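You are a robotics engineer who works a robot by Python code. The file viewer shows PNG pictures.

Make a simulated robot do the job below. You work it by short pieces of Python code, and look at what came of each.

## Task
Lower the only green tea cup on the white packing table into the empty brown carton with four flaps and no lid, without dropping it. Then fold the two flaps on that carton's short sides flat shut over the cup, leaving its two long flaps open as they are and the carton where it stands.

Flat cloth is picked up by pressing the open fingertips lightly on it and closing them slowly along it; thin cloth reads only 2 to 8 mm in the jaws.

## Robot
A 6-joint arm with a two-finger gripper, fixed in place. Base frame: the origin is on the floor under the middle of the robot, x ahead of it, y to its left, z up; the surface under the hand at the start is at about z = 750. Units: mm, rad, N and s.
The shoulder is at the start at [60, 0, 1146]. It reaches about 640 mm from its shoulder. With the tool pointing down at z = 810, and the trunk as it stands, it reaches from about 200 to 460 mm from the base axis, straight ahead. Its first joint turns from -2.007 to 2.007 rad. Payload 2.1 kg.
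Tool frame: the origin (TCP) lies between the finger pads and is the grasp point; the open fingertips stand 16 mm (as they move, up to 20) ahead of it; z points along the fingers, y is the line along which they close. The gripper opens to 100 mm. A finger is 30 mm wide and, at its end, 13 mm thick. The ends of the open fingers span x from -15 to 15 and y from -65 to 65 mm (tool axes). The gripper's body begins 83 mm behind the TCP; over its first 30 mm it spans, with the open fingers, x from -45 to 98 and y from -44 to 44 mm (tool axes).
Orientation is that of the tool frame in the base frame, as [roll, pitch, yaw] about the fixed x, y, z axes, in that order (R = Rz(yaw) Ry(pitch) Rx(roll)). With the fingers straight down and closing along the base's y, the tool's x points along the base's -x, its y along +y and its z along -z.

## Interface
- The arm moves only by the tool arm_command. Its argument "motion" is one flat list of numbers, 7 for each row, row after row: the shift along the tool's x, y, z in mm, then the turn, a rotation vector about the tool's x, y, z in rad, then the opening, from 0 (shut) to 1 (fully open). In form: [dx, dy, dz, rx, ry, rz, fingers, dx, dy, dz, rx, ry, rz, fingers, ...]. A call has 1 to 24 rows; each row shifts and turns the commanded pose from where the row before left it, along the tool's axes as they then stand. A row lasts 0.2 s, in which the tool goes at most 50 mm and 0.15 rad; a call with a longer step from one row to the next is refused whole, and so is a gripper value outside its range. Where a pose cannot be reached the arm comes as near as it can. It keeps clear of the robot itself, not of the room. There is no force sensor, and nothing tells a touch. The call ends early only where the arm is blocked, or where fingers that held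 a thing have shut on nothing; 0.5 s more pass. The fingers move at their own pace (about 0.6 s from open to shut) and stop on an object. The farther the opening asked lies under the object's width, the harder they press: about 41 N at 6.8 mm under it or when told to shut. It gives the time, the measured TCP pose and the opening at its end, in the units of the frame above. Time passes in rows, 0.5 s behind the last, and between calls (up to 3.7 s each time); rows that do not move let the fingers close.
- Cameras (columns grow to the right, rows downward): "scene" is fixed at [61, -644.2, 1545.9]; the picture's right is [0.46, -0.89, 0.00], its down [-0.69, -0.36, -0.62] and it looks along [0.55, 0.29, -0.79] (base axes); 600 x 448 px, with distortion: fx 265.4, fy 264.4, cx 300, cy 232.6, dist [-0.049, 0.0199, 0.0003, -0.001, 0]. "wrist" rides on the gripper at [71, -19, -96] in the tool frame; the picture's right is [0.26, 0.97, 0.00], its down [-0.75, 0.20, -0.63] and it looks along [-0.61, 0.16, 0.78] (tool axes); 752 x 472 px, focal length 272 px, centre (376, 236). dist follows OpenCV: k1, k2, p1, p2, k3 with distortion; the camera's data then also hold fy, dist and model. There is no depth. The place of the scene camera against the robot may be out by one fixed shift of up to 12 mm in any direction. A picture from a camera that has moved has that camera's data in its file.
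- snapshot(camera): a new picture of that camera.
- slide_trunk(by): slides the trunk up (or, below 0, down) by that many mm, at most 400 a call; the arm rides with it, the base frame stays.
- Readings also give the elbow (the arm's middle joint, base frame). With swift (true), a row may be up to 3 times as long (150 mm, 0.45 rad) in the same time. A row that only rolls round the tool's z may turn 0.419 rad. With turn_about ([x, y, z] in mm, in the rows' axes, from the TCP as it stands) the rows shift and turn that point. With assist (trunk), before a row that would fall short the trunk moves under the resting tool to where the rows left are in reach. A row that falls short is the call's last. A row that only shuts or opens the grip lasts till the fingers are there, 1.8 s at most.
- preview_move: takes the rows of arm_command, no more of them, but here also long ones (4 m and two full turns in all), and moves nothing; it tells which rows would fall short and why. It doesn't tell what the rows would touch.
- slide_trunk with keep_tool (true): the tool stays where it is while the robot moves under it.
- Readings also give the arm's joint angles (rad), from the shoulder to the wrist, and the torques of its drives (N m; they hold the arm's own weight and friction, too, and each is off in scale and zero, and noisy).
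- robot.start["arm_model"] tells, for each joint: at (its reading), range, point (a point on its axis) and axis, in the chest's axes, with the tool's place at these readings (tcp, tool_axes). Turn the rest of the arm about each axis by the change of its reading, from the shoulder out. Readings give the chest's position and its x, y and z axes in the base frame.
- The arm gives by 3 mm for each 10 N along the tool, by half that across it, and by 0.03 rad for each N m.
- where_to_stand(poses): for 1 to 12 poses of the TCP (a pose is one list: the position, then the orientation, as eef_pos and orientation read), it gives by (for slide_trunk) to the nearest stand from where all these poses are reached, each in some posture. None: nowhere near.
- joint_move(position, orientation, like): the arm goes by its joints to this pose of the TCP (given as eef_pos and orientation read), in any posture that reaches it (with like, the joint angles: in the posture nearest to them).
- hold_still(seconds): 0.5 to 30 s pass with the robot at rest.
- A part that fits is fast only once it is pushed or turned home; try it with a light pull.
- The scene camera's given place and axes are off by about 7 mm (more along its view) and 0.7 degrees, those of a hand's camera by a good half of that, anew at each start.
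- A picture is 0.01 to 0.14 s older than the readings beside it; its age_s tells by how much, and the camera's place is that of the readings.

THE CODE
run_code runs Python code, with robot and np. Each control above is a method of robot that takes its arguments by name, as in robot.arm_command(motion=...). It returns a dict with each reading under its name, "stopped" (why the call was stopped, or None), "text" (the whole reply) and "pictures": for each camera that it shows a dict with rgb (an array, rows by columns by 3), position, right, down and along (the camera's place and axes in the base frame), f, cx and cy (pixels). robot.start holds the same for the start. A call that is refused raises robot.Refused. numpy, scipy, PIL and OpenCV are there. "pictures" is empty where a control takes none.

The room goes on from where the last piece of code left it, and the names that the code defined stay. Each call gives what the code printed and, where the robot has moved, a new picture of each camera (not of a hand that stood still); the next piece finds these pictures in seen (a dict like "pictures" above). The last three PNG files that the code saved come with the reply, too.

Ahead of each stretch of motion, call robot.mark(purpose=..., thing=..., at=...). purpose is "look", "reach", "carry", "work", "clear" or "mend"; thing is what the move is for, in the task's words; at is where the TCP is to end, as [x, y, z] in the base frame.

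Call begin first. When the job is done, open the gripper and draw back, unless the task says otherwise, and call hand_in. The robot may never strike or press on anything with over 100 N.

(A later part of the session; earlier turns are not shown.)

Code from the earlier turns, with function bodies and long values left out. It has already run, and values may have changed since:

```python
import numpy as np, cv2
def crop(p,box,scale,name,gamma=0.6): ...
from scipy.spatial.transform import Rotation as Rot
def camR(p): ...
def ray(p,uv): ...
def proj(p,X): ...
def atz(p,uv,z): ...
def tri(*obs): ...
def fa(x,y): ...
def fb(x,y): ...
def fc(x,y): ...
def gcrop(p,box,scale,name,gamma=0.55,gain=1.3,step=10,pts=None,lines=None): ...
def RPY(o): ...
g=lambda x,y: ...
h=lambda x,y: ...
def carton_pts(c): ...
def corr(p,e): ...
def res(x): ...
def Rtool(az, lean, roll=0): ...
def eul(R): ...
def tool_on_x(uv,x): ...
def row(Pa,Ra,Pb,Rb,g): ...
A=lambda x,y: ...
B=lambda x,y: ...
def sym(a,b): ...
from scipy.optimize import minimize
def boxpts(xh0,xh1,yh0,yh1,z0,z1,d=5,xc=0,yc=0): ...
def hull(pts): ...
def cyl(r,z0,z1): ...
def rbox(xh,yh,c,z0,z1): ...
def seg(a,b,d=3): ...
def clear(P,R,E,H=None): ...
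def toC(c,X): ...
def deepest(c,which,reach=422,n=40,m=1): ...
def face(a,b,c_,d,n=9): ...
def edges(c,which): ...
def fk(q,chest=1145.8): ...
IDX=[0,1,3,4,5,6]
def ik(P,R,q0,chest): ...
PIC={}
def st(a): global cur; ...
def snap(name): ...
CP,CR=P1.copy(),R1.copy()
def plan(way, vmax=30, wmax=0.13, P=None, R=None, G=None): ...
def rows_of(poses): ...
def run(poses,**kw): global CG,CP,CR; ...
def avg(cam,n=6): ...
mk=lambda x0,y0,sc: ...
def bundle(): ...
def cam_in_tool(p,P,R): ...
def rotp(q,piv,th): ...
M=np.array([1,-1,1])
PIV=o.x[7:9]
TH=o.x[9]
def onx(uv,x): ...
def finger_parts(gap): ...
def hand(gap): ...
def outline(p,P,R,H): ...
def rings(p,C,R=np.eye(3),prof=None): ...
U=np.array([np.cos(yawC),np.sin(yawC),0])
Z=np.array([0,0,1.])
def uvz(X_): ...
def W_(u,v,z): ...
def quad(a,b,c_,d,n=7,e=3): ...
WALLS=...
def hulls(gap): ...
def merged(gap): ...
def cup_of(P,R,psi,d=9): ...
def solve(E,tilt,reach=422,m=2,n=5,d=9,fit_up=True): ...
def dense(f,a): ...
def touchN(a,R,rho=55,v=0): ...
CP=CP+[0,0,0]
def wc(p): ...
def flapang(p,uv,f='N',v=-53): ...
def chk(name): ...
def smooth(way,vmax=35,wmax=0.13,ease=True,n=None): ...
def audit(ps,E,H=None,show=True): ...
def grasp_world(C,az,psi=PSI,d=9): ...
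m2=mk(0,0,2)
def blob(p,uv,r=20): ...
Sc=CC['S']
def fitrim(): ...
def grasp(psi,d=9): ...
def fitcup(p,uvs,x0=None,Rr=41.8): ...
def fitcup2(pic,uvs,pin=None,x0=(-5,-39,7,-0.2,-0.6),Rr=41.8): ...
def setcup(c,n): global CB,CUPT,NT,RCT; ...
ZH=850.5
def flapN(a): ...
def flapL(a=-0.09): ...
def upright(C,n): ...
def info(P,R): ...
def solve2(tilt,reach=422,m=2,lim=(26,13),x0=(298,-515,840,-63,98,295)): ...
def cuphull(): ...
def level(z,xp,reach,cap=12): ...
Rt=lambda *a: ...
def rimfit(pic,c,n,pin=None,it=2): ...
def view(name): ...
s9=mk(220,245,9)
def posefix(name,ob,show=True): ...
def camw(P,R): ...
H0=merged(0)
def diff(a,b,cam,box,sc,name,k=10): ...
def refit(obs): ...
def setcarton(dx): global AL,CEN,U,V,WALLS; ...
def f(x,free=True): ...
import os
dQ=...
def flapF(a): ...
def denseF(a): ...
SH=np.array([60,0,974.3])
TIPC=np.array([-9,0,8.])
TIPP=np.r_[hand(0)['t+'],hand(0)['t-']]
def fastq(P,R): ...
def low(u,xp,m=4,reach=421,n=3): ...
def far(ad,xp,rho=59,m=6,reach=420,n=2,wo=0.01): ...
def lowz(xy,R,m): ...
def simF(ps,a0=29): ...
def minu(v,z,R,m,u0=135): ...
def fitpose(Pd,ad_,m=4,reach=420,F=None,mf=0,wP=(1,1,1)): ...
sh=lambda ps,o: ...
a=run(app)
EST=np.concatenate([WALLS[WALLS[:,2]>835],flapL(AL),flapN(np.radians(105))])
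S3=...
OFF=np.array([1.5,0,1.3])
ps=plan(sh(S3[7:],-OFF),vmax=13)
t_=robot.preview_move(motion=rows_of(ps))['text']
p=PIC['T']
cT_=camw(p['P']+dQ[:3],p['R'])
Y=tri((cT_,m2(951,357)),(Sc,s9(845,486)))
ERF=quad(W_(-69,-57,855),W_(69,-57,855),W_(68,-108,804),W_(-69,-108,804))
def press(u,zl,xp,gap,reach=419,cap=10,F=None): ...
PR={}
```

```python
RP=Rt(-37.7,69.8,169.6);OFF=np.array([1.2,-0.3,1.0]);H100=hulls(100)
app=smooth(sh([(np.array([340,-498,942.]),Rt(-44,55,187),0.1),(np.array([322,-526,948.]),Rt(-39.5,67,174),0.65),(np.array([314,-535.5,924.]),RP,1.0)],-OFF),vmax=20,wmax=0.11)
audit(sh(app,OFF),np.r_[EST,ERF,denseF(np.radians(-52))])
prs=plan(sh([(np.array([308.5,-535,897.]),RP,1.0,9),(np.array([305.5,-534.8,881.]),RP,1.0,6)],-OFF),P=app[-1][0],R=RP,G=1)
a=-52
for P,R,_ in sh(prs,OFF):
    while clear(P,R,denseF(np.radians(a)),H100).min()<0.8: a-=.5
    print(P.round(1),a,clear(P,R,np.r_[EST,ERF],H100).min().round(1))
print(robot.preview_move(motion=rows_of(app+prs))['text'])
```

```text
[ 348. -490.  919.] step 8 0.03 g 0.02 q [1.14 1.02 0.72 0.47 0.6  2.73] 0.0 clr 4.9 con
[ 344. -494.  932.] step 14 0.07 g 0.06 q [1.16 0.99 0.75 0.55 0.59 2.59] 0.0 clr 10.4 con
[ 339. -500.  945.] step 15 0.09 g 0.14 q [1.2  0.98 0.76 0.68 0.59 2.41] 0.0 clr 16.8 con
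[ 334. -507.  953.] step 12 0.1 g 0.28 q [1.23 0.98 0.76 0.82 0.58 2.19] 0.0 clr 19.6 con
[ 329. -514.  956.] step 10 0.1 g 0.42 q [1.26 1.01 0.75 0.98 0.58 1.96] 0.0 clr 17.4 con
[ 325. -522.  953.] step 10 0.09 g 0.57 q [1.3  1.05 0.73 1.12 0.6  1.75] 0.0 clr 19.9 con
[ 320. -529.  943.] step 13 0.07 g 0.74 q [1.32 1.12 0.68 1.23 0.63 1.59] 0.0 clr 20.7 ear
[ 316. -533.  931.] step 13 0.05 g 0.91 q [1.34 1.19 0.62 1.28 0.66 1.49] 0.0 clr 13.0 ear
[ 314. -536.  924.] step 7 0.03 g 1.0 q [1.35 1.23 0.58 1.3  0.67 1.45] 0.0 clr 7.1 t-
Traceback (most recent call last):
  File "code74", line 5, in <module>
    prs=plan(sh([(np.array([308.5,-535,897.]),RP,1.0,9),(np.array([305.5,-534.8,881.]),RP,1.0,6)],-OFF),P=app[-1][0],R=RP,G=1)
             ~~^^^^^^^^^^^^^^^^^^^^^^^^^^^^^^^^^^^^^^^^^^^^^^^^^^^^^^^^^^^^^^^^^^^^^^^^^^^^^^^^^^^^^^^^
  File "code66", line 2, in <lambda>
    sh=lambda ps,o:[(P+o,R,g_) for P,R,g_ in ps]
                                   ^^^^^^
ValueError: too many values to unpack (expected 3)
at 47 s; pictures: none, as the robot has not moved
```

```python
sh=lambda ps,o:[(np.array(w[0],float)+o,)+tuple(w[1:]) for w in ps]
prs=plan(sh([(np.array([308.5,-535,897.]),RP,1.0,9),(np.array([305.5,-534.8,882.]),RP,1.0,6)],-OFF),P=app[-1][0],R=RP,G=1)
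a=-52
for P,R,_ in sh(prs,OFF):
    while clear(P,R,denseF(np.radians(a)),H100).min()<0.8: a-=.5
    print(P.round(1),a,clear(P,R,np.r_[EST,ERF],H100).min().round(1))
t_=robot.preview_move(motion=rows_of(app+prs))['text'];print(t_);assert t_.startswith('every') and a>-90
robot.mark(purpose='work',thing="the carton's far short flap",at=[305,-535,879])
run(app+prs);snap('U');PIC['U']['s']=avg('scene');PIC['U']['w']=avg('wrist');view('U');diff('U','T','s',(220,240,350,360),5,'c.png',k=4)
```

```text
[ 312.6 -535.4  917.2] -52 11.8
[ 311.2 -535.2  910.5] -57.5 11.3
[ 309.9 -535.1  903.8] -64.0 10.9
[ 308.5 -535.   897. ] -70.0 10.4
[ 307.5 -534.9  892. ] -75.5 10.0
[ 306.5 -534.9  887. ] -80.5 9.7
[ 305.5 -534.8  882. ] -85.5 9.7
every row is in reach
t 50.5 stop None P [304.0, -536.7, 881.0] o [2.68, -1.177, -0.166] g 100.1 q [1.375, 1.306, 0.0, 0.642, 1.475, 0.668, 1.218] chest 974.3 tau [-0.09, -6.34, 0.11, -4.47, 0.69, 0.12, 0.01]
  err [-0.3 -2.2  0. ] [-0.002 -0.001 -0.002]
at 51 s; pictures: scene, wrist, a.png, b.png, c.png
```

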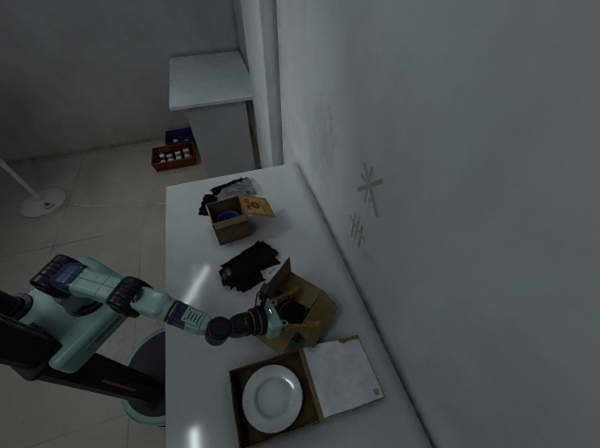

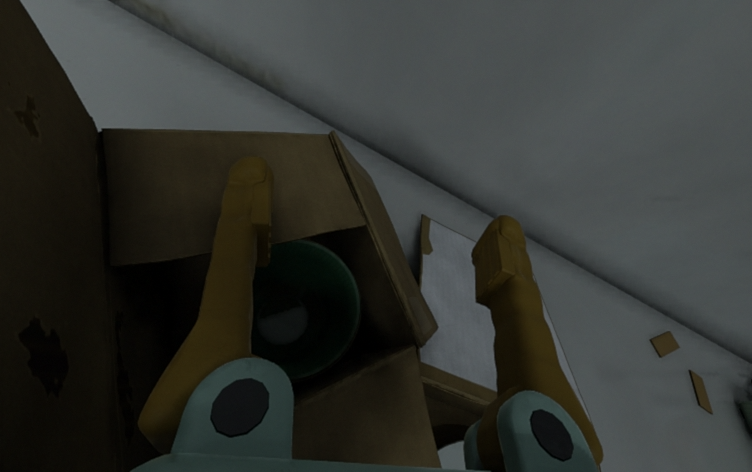

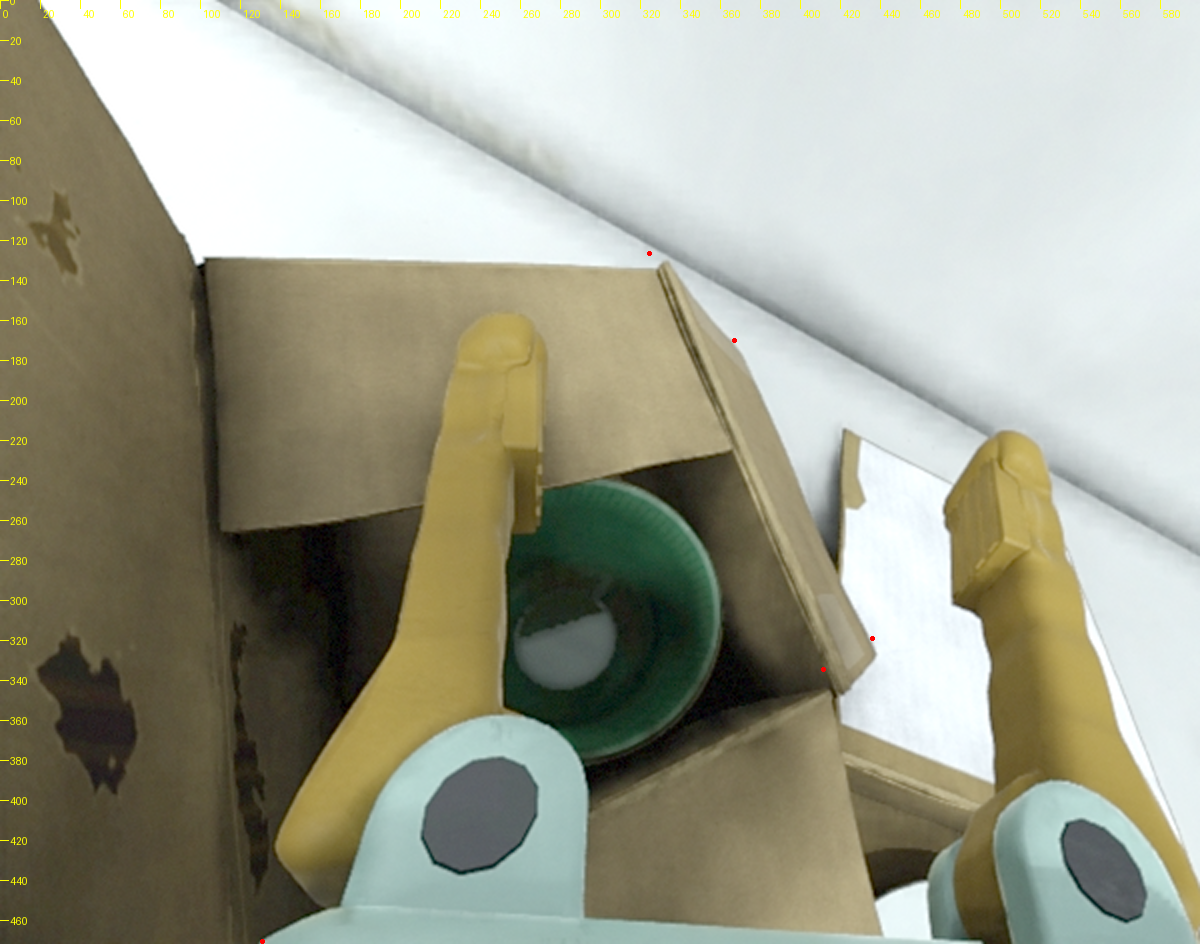

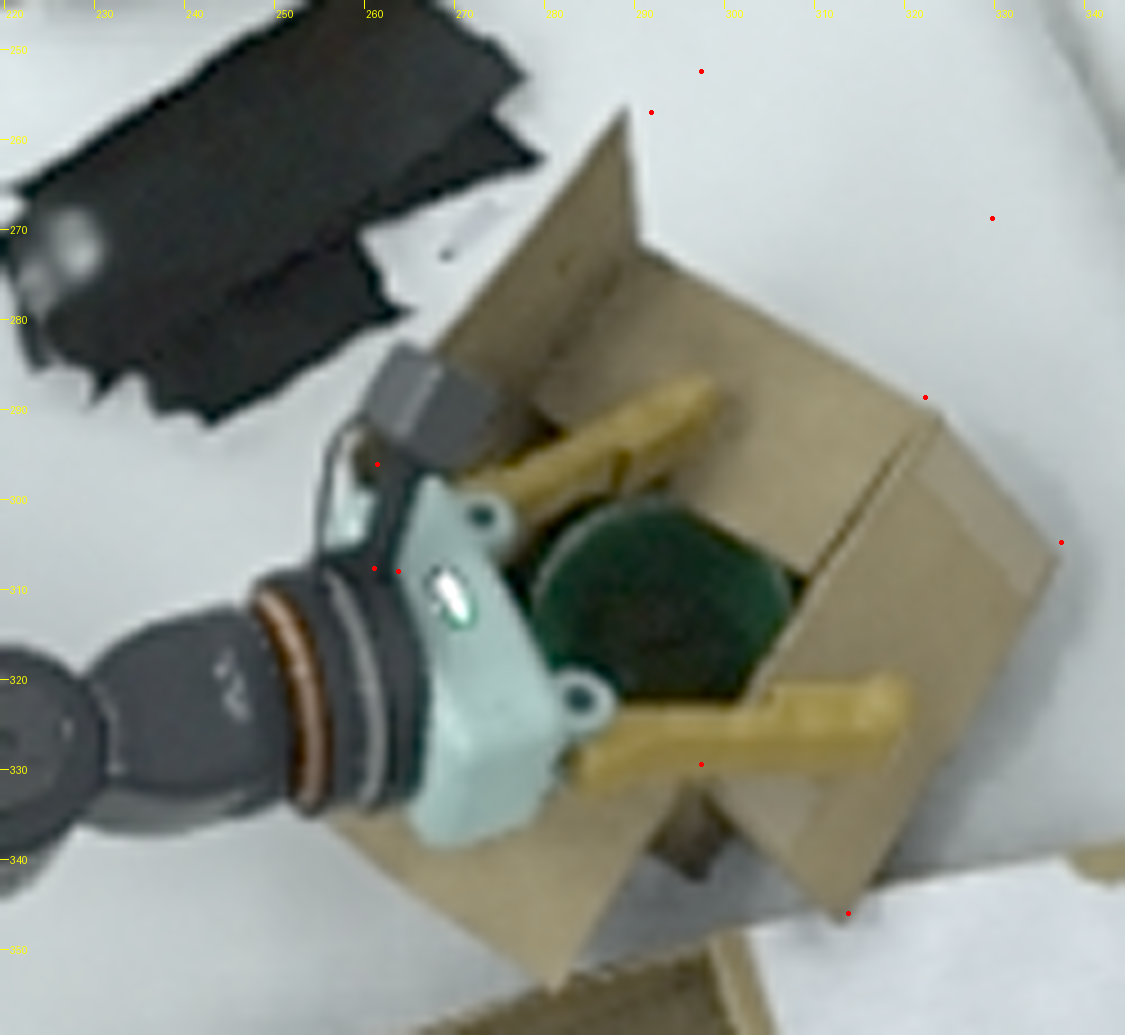

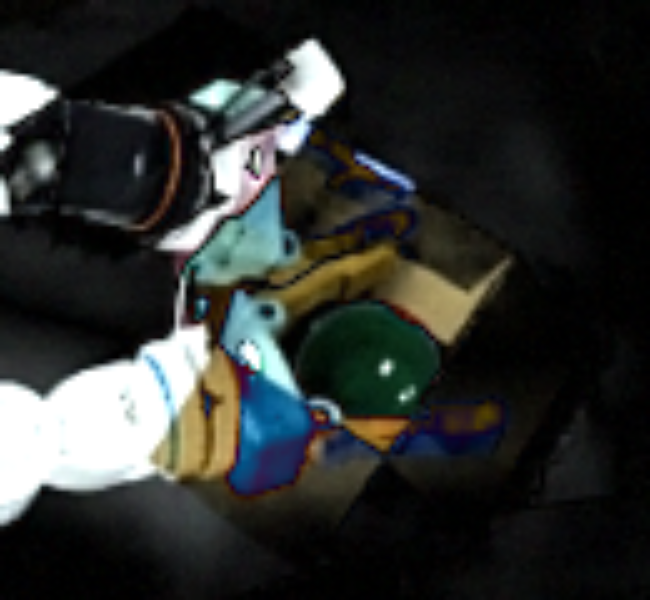

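```python
p=PIC['U']
dU=posefix('U',{'q1':m2(843,428),'q6':blob(p['w'],(665,343)),'q7':blob(p['w'],(701,391),26)})
cU=camw(p['P']+dQ[:3],Rot.from_rotvec(dQ[3:]).as_matrix()@p['R'])
for nm,a,b in (('tip R',(733,451),(811,579)),('tip L',(222,532),(533,400)),('hinge L',(205,258),(645,245)),('hinge R',(656,269),(922,405))):
    Y=tri((cU,m2(*a)),(Sc,s9(*b)));print(nm,uvz(Y[0]).round(1),Y[1])
print(flapang(cU,m2(733,451),'F',-53.3),flapang(cU,m2(222,532),'F',52))
```

```text
U [ 0.593  0.063  0.122 -0.001 -0.001  0.002] {'q1': [-0.1, -0.1], 'q6': [0.1, 0.3], 'q7': [-0.1, -0.3]}
tip R [[ -2.1 -53.4 855.7]] [0.6, 0.6]
tip L [[  7.7  55.6 838.1]] [0.3, 0.3]
hinge L [[ 68.8  52.3 850.3]] [1.0, 1.0]
hinge R [[ 65.4 -53.6 854.2]] [1.4, 1.4]
(array([273.5]), array([-3.7, -2.3])) (array([273.4]), array([-1.7,  1.6]))
at 51 s; pictures: none, as the robot has not moved
```

```python
run(plan([(CP+[0,0,-4.2],CR,1.0,2.2)]));snap('V');PIC['V']['w']=avg('wrist');PIC['V']['s']=avg('scene');view('V');os.remove('c.png')
def denseN(a): return np.array([W_(-68.5-r*np.sin(a),v,ZH+r*np.cos(a)) for r in np.linspace(10,69,21) for v in np.linspace(-54,53,37)])
pb0,pb1,pb3=np.array([97.4,-429.9,802]),np.array([238,-566,803.]),np.array([-25,-555,802.])
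EPB=np.r_[quad(pb0,pb1,pb1-50*Z,pb0-50*Z),quad(pb0,pb3,pb3-50*Z,pb0-50*Z)]
print(proj(Sc,pb1))
EN=np.r_[WALLS,flapL(AL),ERF,EPB,flapF(np.radians(-90))]
def touchB(ad,R,rho,v):
    a=np.radians(ad);d=-np.sin(a)*U+np.cos(a)*Z;n=-(np.cos(a)*U+np.sin(a)*Z);E=denseN(a)
    base=W_(-68.5,v,ZH)+rho*d-6*R[:,2];t=70
    while clear(base+t*n,R,E,H0).min()>1: t-=0.5
    return base+t*n
NP=[];q=np.array(cur['joint angles'])
for ad,o_,rho,v in ((110,(-48,63,178),42,18),(95,(-48,63,178),47,18),(80,(-48,63,178),50,17),(65,(-47,63,178),50,15),(50,(-46,63,178),48,12),(35,(-44,63,178),47,8),(20,(-42,63,178),46,4),(5,(-40,63,178),46,0),(-10,(-38,63,178),48,-5),(-25,(-36,63,178),52,-10),(-40,(-34,63,178),52,-15),(-55,(-33,63,178),48,-19),(-70,(-33,63,178),44,-22),(-80,(-33,63.5,178),42,-23),(-90,(-33,64,178),42,-24)):
    R=Rt(*o_);P=touchB(ad,R,rho,v);ce=clear(P,R,EN,H0);q,e=ik(P,R,q,974.3);E=denseN(np.radians(ad));qq=(E-P)@R
    dd=np.min([(qq@h_[:,:3].T+h_[:,3]).max(1) for h_ in H0.values()],0);i=dd.argmin()
    print(ad,P.round(1),'contact rho,v',round(10+59/20*(i//37)),round(-54+107/36*(i%37)),'clr',ce.min().round(1),list(H0)[ce.argmin()],'reach',np.linalg.norm(P-220*R[:,2]-SH).round(),q[IDX].round(2));NP.append((P,R,0))
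```

```text
t 51.3 stop None P [304.3, -535.0, 876.7] o [2.68, -1.177, -0.166] g 100.1 q [1.375, 1.318, 0.0, 0.637, 1.484, 0.667, 1.208] chest 974.3 tau [0.16, -6.01, 0.03, -4.37, 0.7, 0.21, -0.01]
  err [ 0.  -0.5 -0.1] [-0.002 -0.001 -0.002]
[[301.714 345.89 ]]
110 [ 234.1 -463.6  790. ] contact rho,v 69 53 clr 5.0 t reach 332.0 [1.44 1.05 1.63 2.31 0.75 0.34]
95 [ 212.1 -461.8  814.8] contact rho,v 69 53 clr 22.7 t reach 322.0 [1.51 0.95 1.7  2.2  0.75 0.41]
80 [ 202.2 -461.9  836.8] contact rho,v 69 53 clr 29.3 m reach 319.0 [1.54 0.87 1.73 2.11 0.73 0.49]
65 [ 201.4 -464.   855.3] contact rho,v 60 53 clr 35.0 t reach 321.0 [1.55 0.81 1.71 2.01 0.71 0.59]
50 [ 206.3 -467.4  869.5] contact rho,v 48 20 clr 35.9 t reach 327.0 [1.54 0.79 1.67 1.93 0.69 0.69]
35 [ 212.3 -472.1  880.8] contact rho,v 45 14 clr 34.8 t reach 336.0 [1.54 0.79 1.6  1.82 0.69 0.81]
20 [ 220.7 -476.9  890. ] contact rho,v 48 8 clr 31.0 t reach 346.0 [1.53 0.8  1.52 1.71 0.7  0.92]
5 [ 231.9 -482.   897.5] contact rho,v 51 5 clr 28.4 p reach 357.0 [1.51 0.82 1.42 1.62 0.7  1.03]
-10 [ 246.3 -488.4  903.2] contact rho,v 57 0 clr 21.8 p reach 370.0 [1.49 0.87 1.31 1.53 0.71 1.14]
-25 [ 263.3 -495.   905.6] contact rho,v 51 0 clr 17.3 p reach 384.0 [1.45 0.93 1.17 1.44 0.72 1.26]
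-40 [ 274.4 -501.   902.4] contact rho,v 45 -3 clr 11.6 h reach 396.0 [1.44 1.01 1.02 1.36 0.75 1.35]
-55 [ 282.1 -505.8  893.5] contact rho,v 45 -6 clr 6.2 h reach 404.0 [1.43 1.08 0.91 1.32 0.76 1.39]
-70 [ 287.3 -509.2  883.3] contact rho,v 42 -15 clr 6.0 h reach 407.0 [1.42 1.14 0.85 1.32 0.76 1.41]
-80 [ 289.9 -510.4  876.2] contact rho,v 42 -15 clr 5.6 h reach 408.0 [1.41 1.17 0.84 1.35 0.75 1.38]
-90 [ 293.2 -511.7  869.1] contact rho,v 42 -18 clr 5.1 h reach 410.0 [1.41 1.2  0.81 1.37 0.74 1.36]
at 51 s; pictures: scene, wrist, a.png, b.png
```

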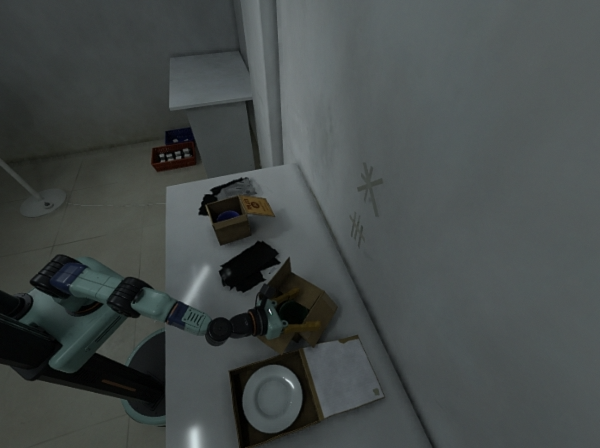

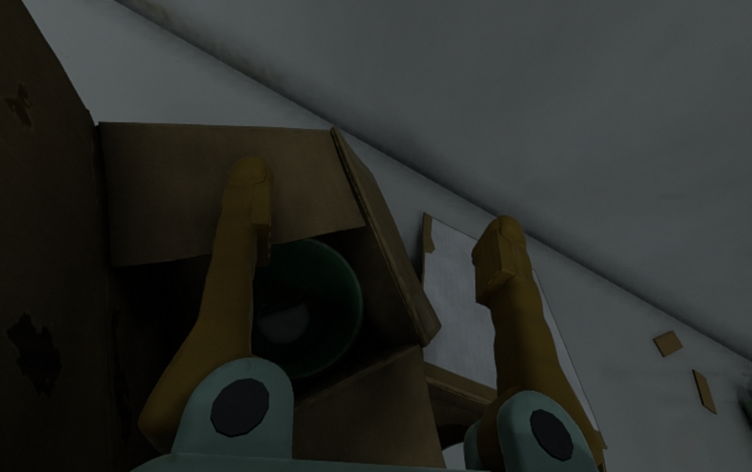

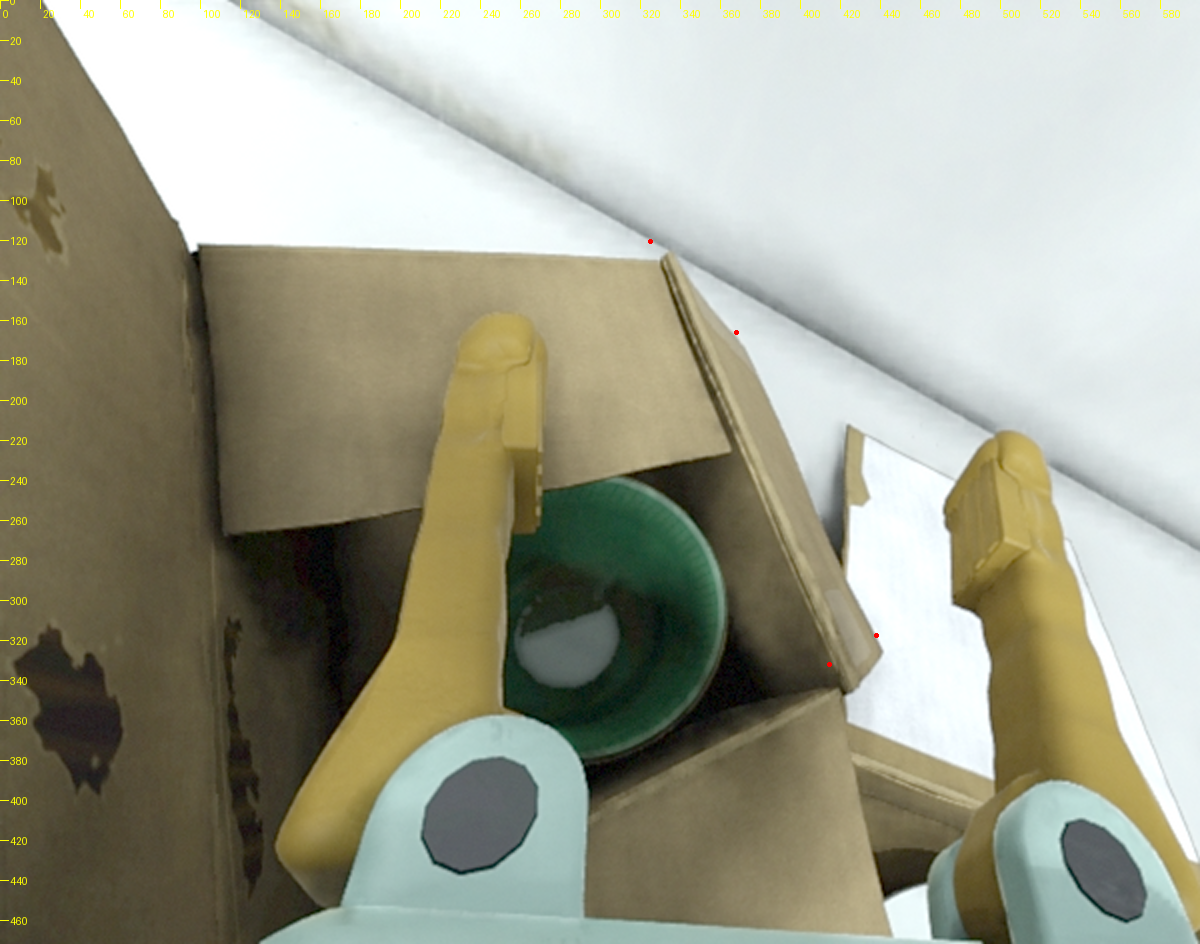

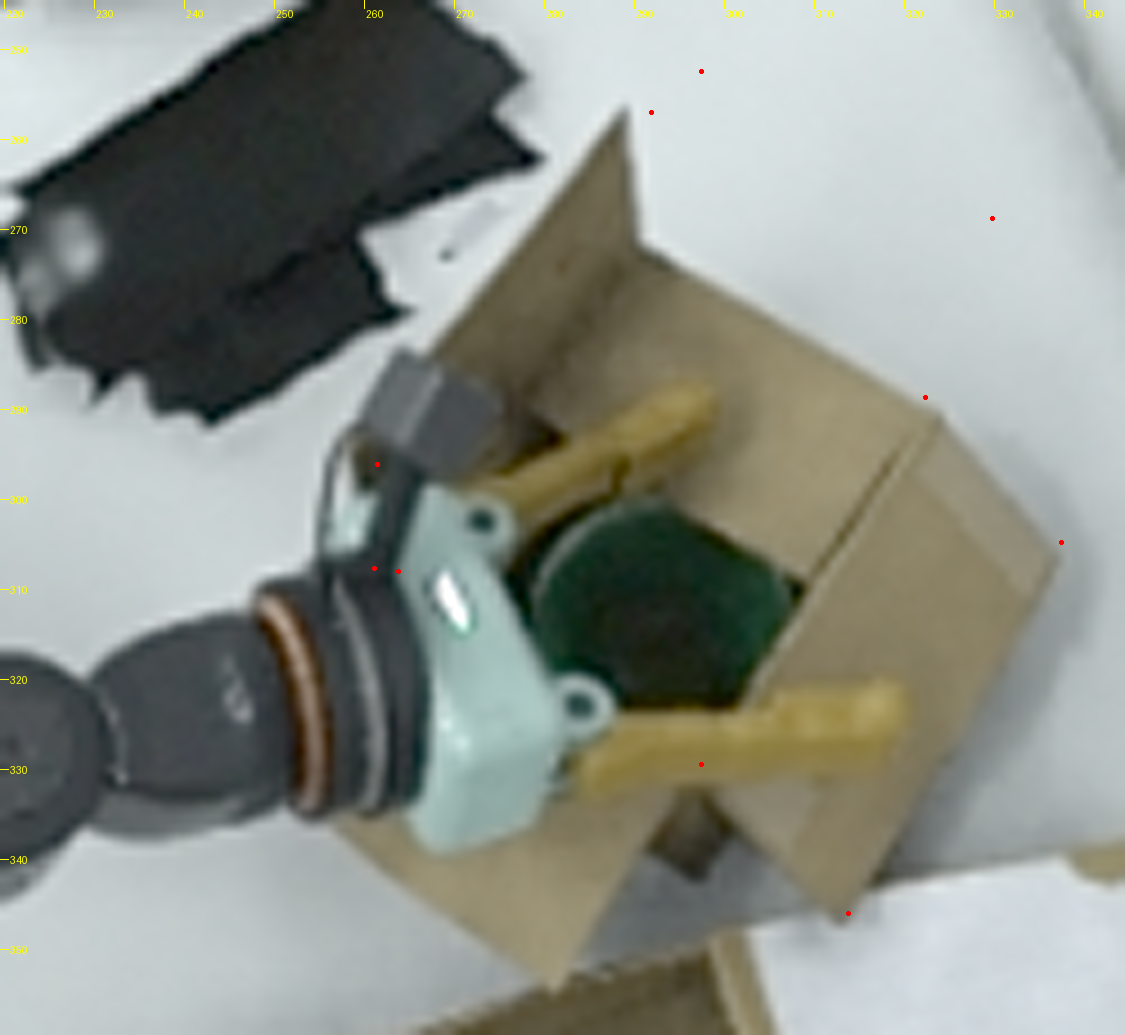

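```python
p=PIC['V'];cV=camw(p['P']+dQ[:3],Rot.from_rotvec(dQ[3:]).as_matrix()@p['R'])
Y=tri((cV,m2(731,453)),(Sc,s9(808,584)));print('far tip',uvz(Y[0]).round(1),Y[1],'near',flapang(cT_,m2(1177,737)))
RN=Rt(-48,63,178)
app=smooth(sh([([280,-528,903],Rt(-37.5,68,171),0.6),([200,-478,893],Rt(-44,63,176),0.0),([166,-448,850],RN,0),([174,-444,817],RN,0),([204,-461,802],RN,0)],-OFF),vmax=24,wmax=0.11)
audit(sh(app,OFF),np.r_[EN,denseN(np.radians(106))])
print(min((P+np.concatenate(list(hand(0).values()))@R.T)[:,2].min() for P,R,_ in app))
way=[([201,-461,822],RN,0),([200.5,-461.5,838],RN,0)]+NP[3:-1]
lift=plan(sh(way,-OFF),vmax=14,P=app[-1][0],R=RN,G=0)
a=106
for P,R,_ in sh(lift,OFF):
    while clear(P,R,denseN(np.radians(a)),H0).min()<0.8: a-=1
    print(P.round(1),a,clear(P,R,EN,H0).min().round(1))
print(len(app),len(lift),robot.preview_move(motion=rows_of((app+lift)[:24]))['text'])
```

```text
far tip [[ -1.5 -52.3 849.1]] [0.6, 0.6] near (array([106.7]), array([ 0.1, -0.1]))
[ 300. -534.  885.] step 9 0.01 g 0.91 q [1.39 1.26 0.7  1.48 0.68 1.21] 0.0 clr 9.3 t-
[ 288. -531.  897.] step 17 0.02 g 0.72 q [1.41 1.19 0.78 1.46 0.7  1.22] 0.0 clr 17.6 h-
[ 272. -524.  907.] step 20 0.03 g 0.53 q [1.44 1.09 0.91 1.45 0.72 1.21] 0.0 clr 21.7 h-
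[ 254. -515.  911.] step 20 0.04 g 0.4 q [1.48 0.99 1.08 1.49 0.72 1.16] 0.0 clr 26.1 p-
[ 235. -503.  908.] step 22 0.05 g 0.26 q [1.51 0.9  1.25 1.55 0.71 1.08] 0.0 clr 32.6 p-
[ 217. -490.  902.] step 24 0.05 g 0.13 q [1.54 0.83 1.41 1.63 0.7  0.98] 0.0 clr 30.4 p+
[ 199. -477.  892.] step 24 0.05 g 0.0 q [1.58 0.77 1.56 1.72 0.71 0.86] 0.0 clr 28.5 p+
[ 183. -465.  881.] step 23 0.04 g 0.0 q [1.61 0.75 1.68 1.82 0.73 0.74] 0.0 clr 25.8 p+
[ 171. -455.  866.] step 22 0.03 g 0.0 q [1.64 0.75 1.78 1.92 0.76 0.61] 0.0 clr 18.9 t-
[ 166. -447.  847.] step 21 0.02 g 0.0 q [1.66 0.79 1.83 2.01 0.8  0.49] 0.0 clr 13.2 t-
[ 170. -443.  825.] step 22 0.0 g 0.0 q [1.64 0.86 1.84 2.09 0.83 0.4 ] 0.0 clr 4.1 t-
[ 182. -447.  810.] step 20 0.0 g 0.0 q [1.6  0.92 1.8  2.15 0.83 0.36] 0.0 clr 7.4 p-
[ 196. -456.  804.] step 18 0.0 g 0.0 q [1.56 0.97 1.73 2.18 0.8  0.37] 0.0 clr 5.8 p-
[ 204. -461.  802.] step 9 0.0 g 0.0 q [1.53 0.99 1.69 2.2  0.78 0.38] 0.0 clr 5.1 m-
782.8543733622616
[ 202.5 -461.   812. ] 100 20.5
[ 201. -461.  822.] 92 24.2
[ 200.8 -461.2  830. ] 85 26.7
[ 200.5 -461.5  838. ] 79 29.4
[ 201.  -462.7  846.7] 72 32.4
[ 201.4 -464.   855.3] 64 35.0
[ 203.8 -465.7  862.4] 57 35.3
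[ 206.3 -467.4  869.5] 50 35.9
[ 212.3 -472.1  880.8] 35 34.8
[ 220.7 -476.9  890. ] 19 31.0
[ 226.3 -479.5  893.7] 12 30.7
[ 231.9 -482.   897.5] 4 28.4
[ 239.1 -485.2  900.3] -4 25.0
[ 246.3 -488.4  903.2] -10 21.8
[ 254.8 -491.7  904.4] -19 18.6
[ 263.3 -495.   905.6] -26 17.3
[ 274.4 -501.   902.4] -41 11.6
[ 282.1 -505.8  893.5] -55 6.2
[ 287.3 -509.2  883.3] -71 6.0
[ 289.9 -510.4  876.2] -81 5.6
14 20 every row is in reach
at 51 s; pictures: scene, wrist
```

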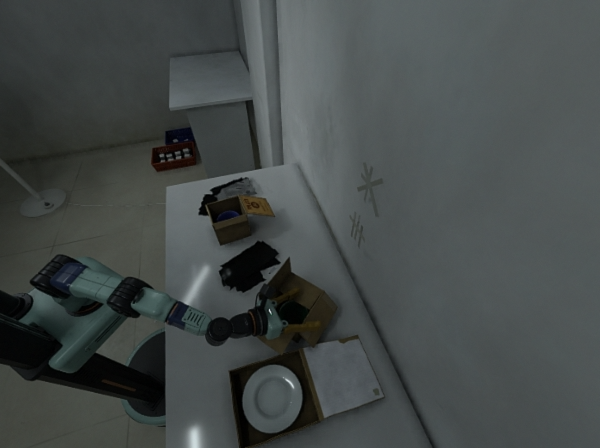

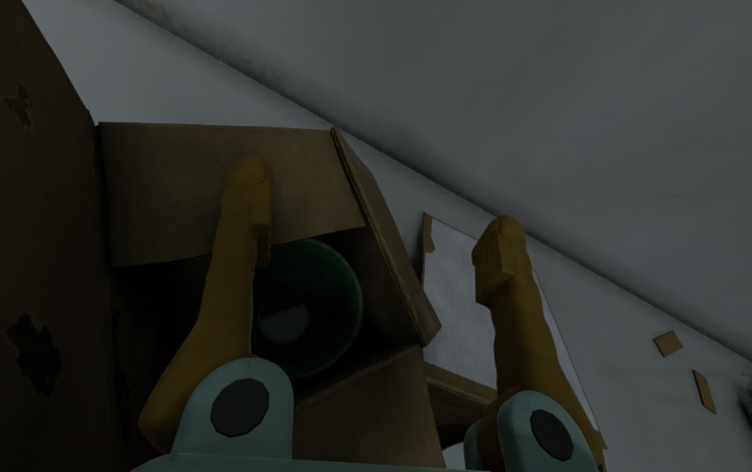

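```python
app=smooth(sh([([280,-528,903],Rt(-37.5,68,171),0.6),([200,-476,893],Rt(-44,63,176),0.0),([162,-442,850],RN,0),([170,-438,815],RN,0),([204,-461,801],RN,0)],-OFF),vmax=24,wmax=0.11)
cl=[float(clear(P,R,np.r_[EN,denseN(np.radians(107))],hulls(100*g_)).min().round()) for P,R,g_ in sh(app,OFF)];print(cl);assert min(cl)>=4
lift=plan(sh(way[:5],-OFF),vmax=14,P=app[-1][0],R=RN,G=0)
t_=robot.preview_move(motion=rows_of((app+lift)[:24]))['text'];assert t_.startswith('every')
robot.mark(purpose='reach',thing="the carton's near short flap",at=[204,-461,801])
a=run(app)
if not a['stopped'] and np.linalg.norm(np.array(a['eef_pos'])-CP)<4:
    robot.mark(purpose='work',thing="the carton's near short flap",at=[293,-514,869])
    run(lift)
snap('W');PIC['W']['s']=avg('scene');view('W');diff('W','V','s',(220,240,350,360),5,'c.png',k=4)
```

```text
[10.0, 18.0, 22.0, 26.0, 31.0, 30.0, 29.0, 26.0, 20.0, 16.0, 9.0, 11.0, 7.0, 5.0]
t 54.6 stop None P [201.8, -460.0, 799.8] o [3.067, -1.098, -0.755] g 0.0 q [1.534, 0.998, 0.0, 1.689, 2.199, 0.785, 0.372] chest 974.3 tau [0.08, -5.2, 0.01, -3.1, 0.22, 0.87, 0.04]
  err [-1.   0.7 -0.2] [-0.002  0.002  0.   ]
t 56.9 stop None P [210.5, -472.4, 880.2] o [3.064, -1.092, -0.689] g 0.0 q [1.536, 0.785, 0.0, 1.604, 1.819, 0.684, 0.803] chest 974.3 tau [0.01, -5.22, 0.11, -3.32, 0.54, 0.77, 0.0]
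  err [-0.6 -0.6  0.4] [ 0.001  0.008 -0.006]
at 57 s; pictures: scene, wrist, a.png, b.png, c.png
```

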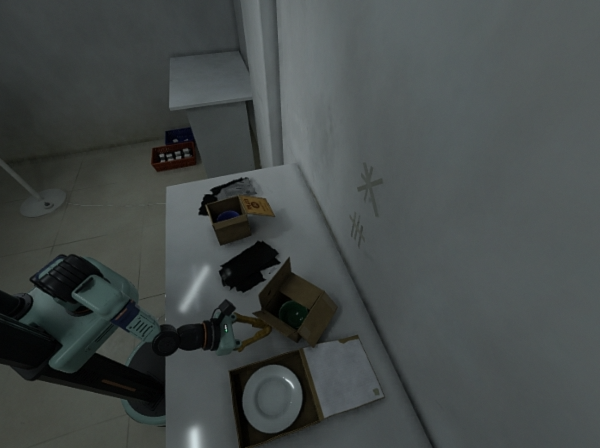

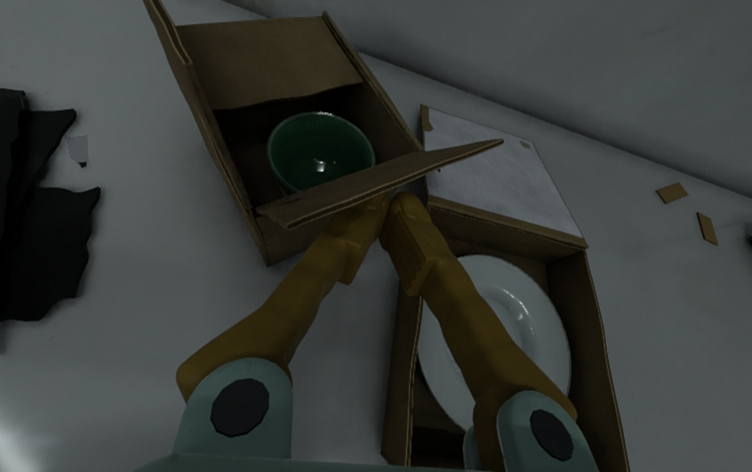

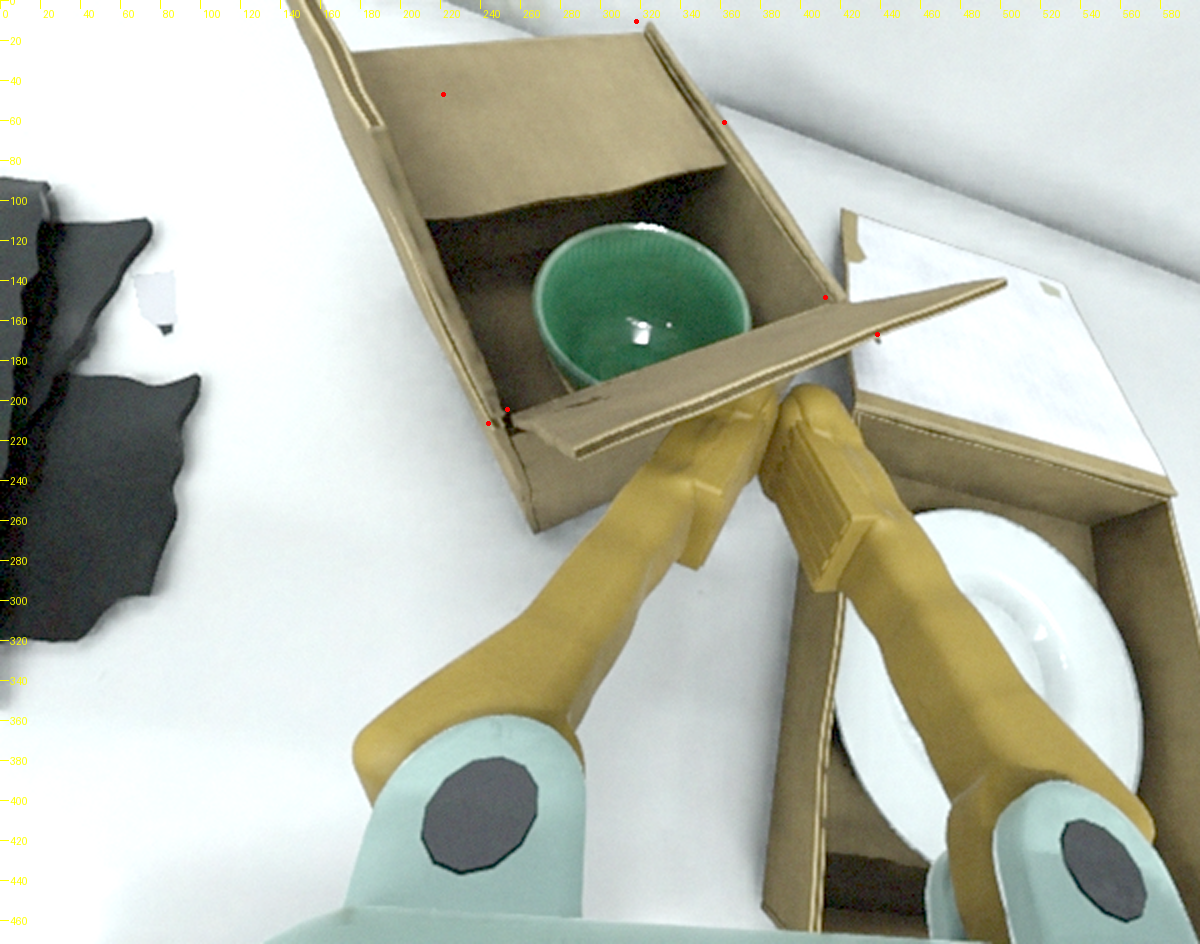

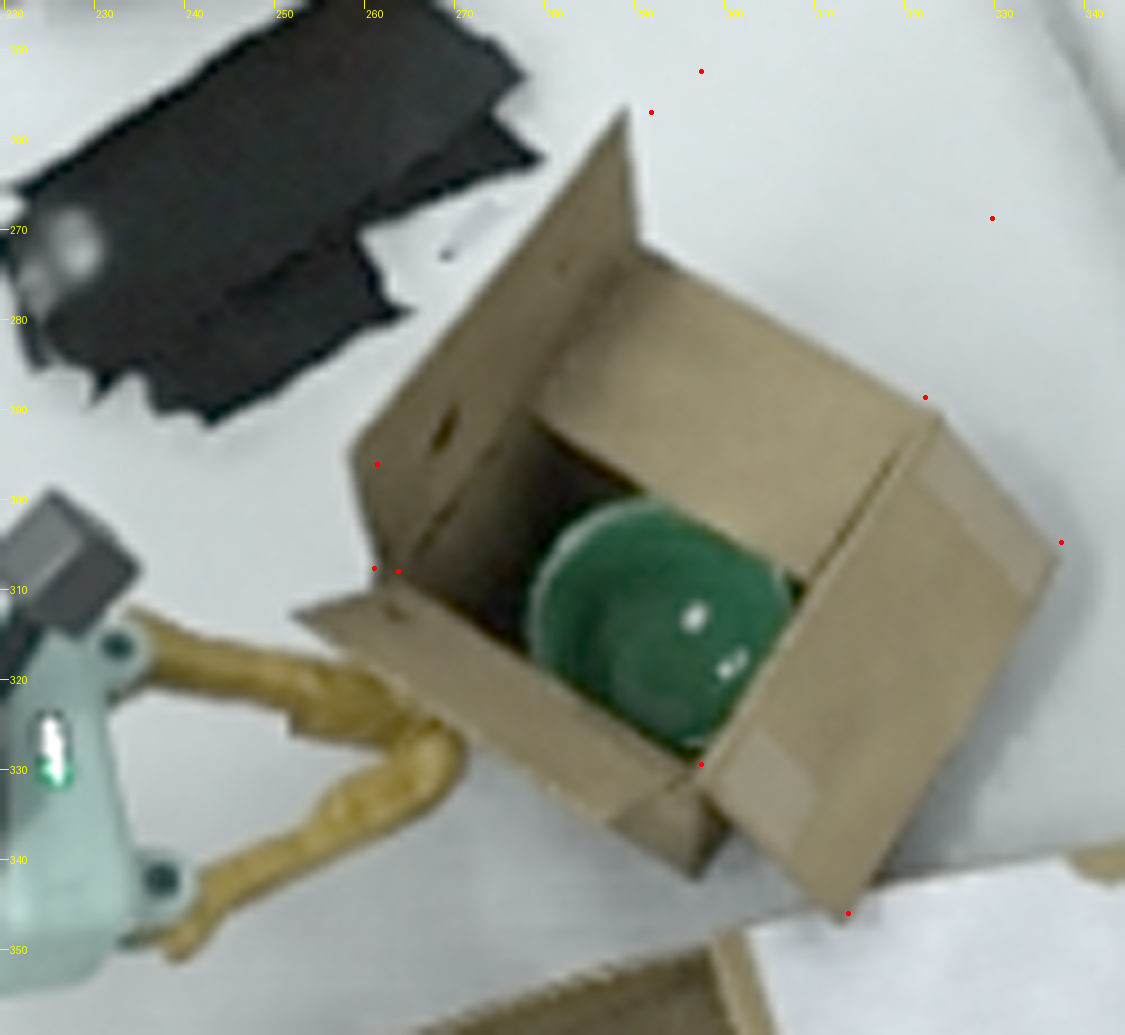

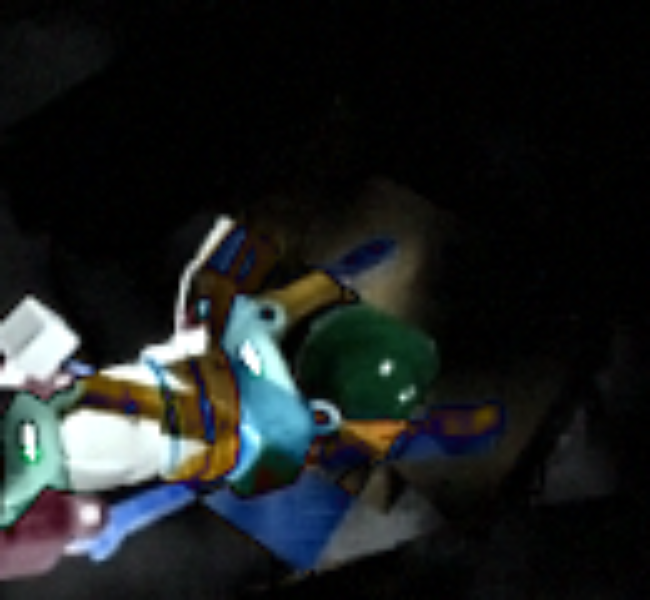

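```python
w2=[(np.array(P)+[0,-3*min(1,i/4),0],R,0) for i,(P,R,_) in enumerate(way[5:])]
ps=plan(sh(w2,-OFF),vmax=13.5)
t_=robot.preview_move(motion=rows_of(ps))['text'];assert t_.startswith('every')
run(ps);snap('X');PIC['X']['s']=avg('scene');PIC['X']['w']=avg('wrist');view('X');diff('X','W','s',(220,240,350,360),5,'c.png',k=4)
```

```text
t 59.6 stop None P [288.6, -513.4, 877.3] o [3.076, -1.11, -0.503] g 0.0 q [1.415, 1.197, 0.0, 0.782, 1.321, 0.759, 1.417] chest 974.3 tau [-0.44, -5.78, 0.07, -4.4, 0.77, 0.06, -0.01]
  err [-0.1 -0.3  2.1] [ 0.    -0.003 -0.001]
at 60 s; pictures: scene, wrist, a.png, b.png, c.png
```

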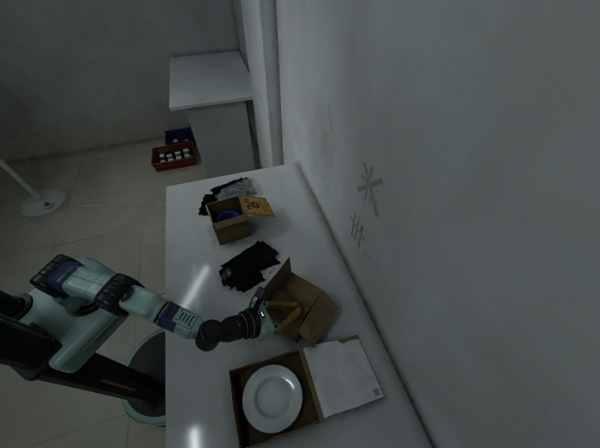

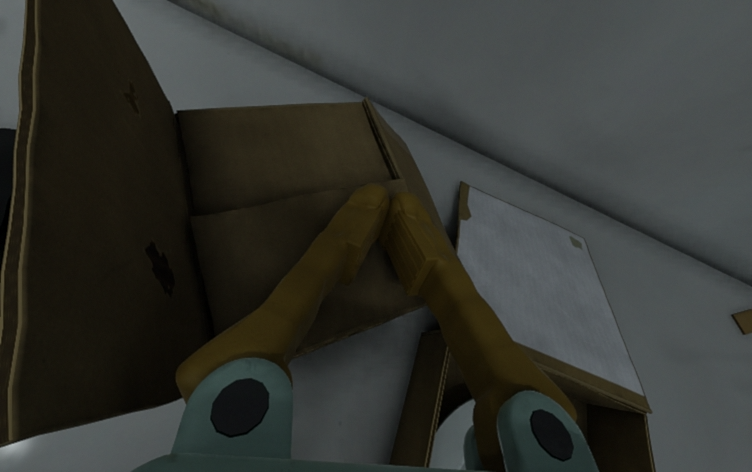

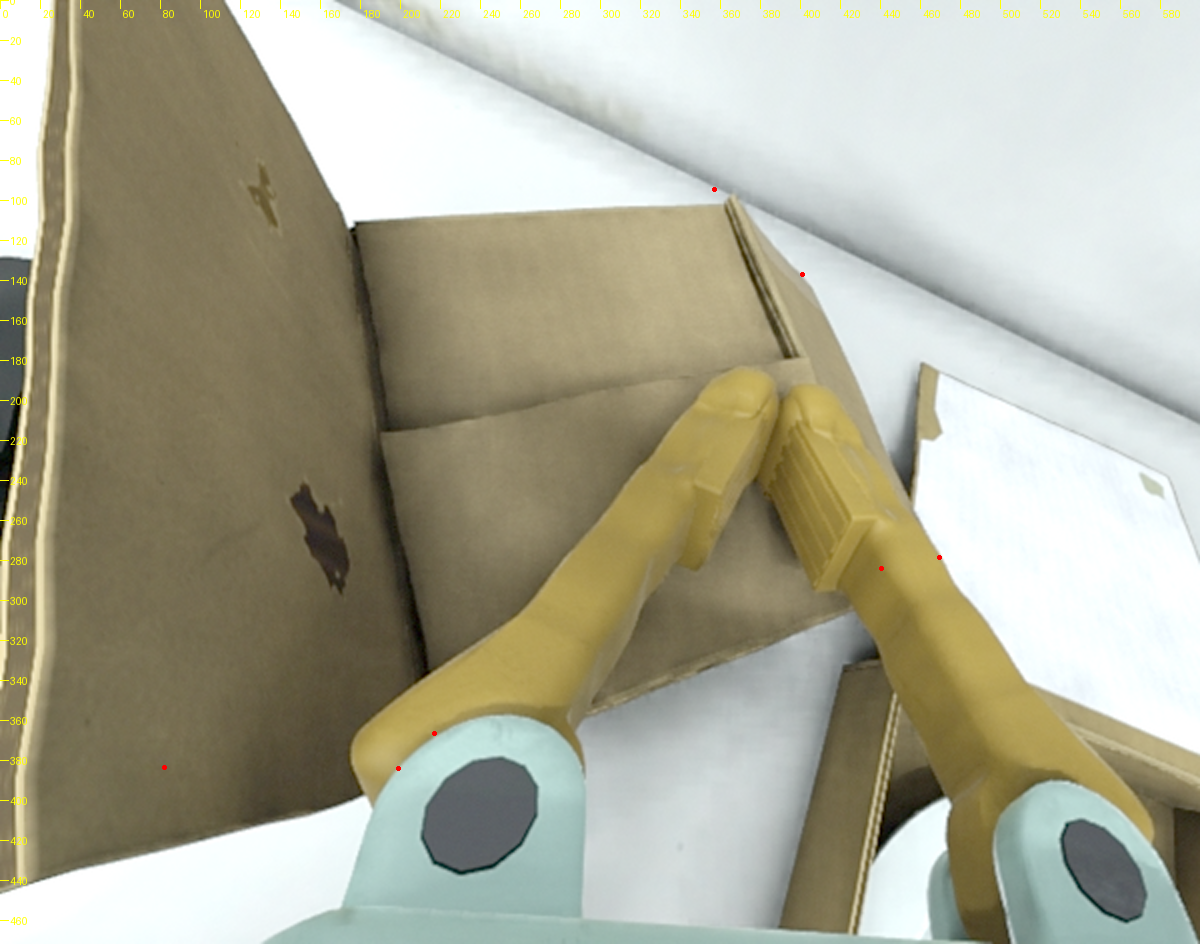

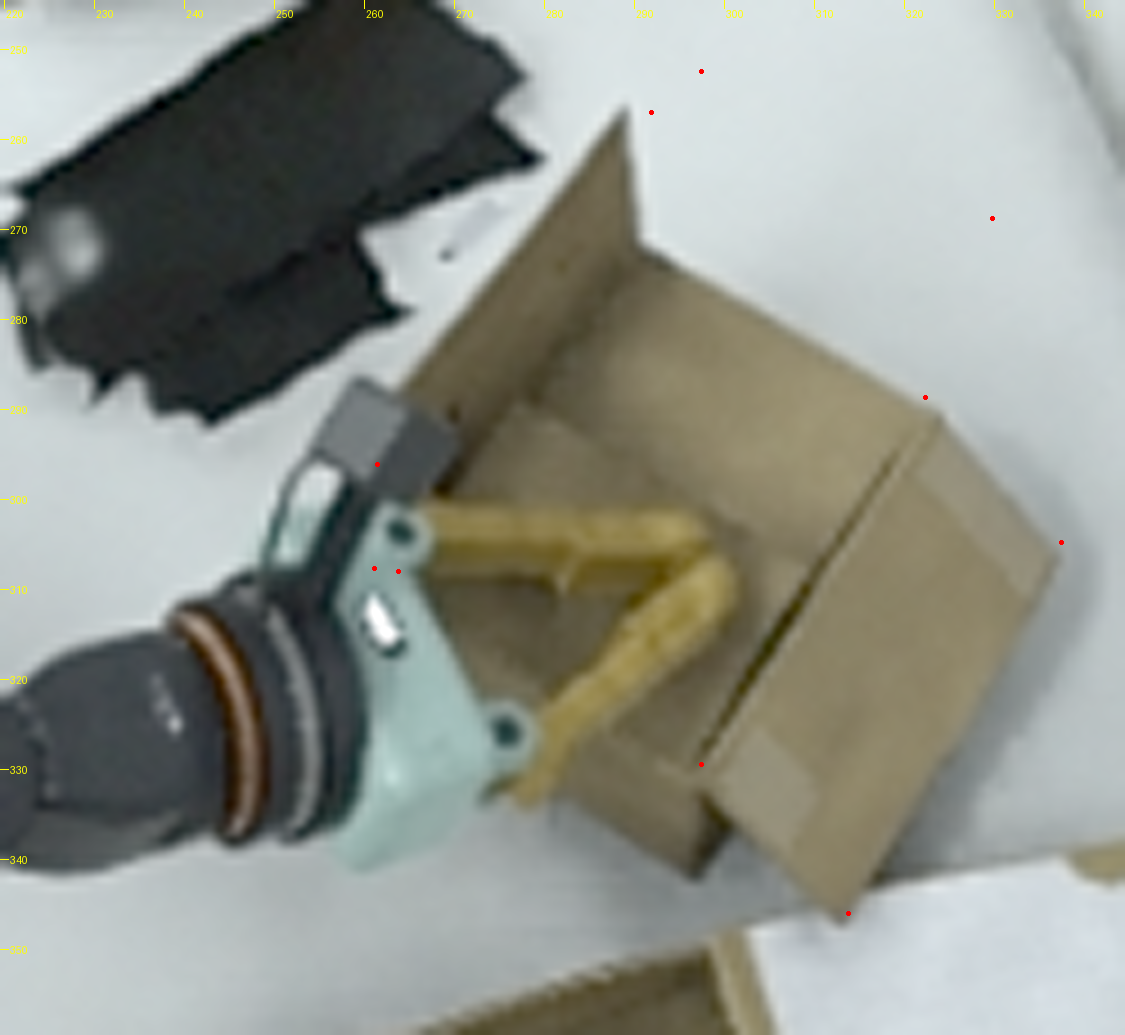

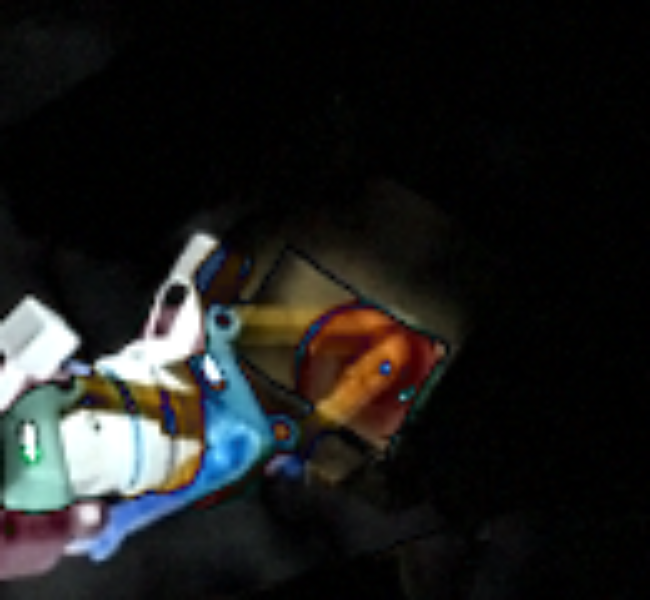

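```python
p=PIC['X'];cX=camw(p['P']+dQ[:3],Rot.from_rotvec(dQ[3:]).as_matrix()@p['R'])
Y=tri((cX,m2(806,357)),(Sc,s9(812,566)));print('near tip R',uvz(Y[0]).round(1),Y[1],'tip low',(p['P']+TIPP@p['R'].T)[:,2].min(),'far press low',(PIC['V']['P']+hand(100)['t-']@PIC['V']['R'].T)[:,2].min())
run(plan([(CP+[2,-0.5,-7.0],CR,0,2.6)]));snap('Y');PIC['Y']['s']=avg('scene');PIC['Y']['w']=avg('wrist');view('Y');diff('Y','X','s',(220,240,350,360),5,'c.png',k=4)
p=PIC['Y'];print('tip low',(p['P']+TIPP@p['R'].T)[:,2].min())
```

```text
near tip R [[ -1.2 -52.8 862. ]] [0.9, 0.9] tip low 859.1943017163885 far press low 849.6184466741786
t 60.5 stop None P [290.3, -513.6, 868.8] o [3.076, -1.11, -0.503] g 0.0 q [1.412, 1.223, 0.0, 0.764, 1.333, 0.754, 1.403] chest 974.3 tau [0.24, -5.89, 0.07, -4.29, 0.65, 0.18, 0.04]
  err [-0.4  0.   0.6] [ 0.    -0.003 -0.001]
tip low 850.6943017163885
at 61 s; pictures: scene, wrist, a.png, b.png, c.png
```

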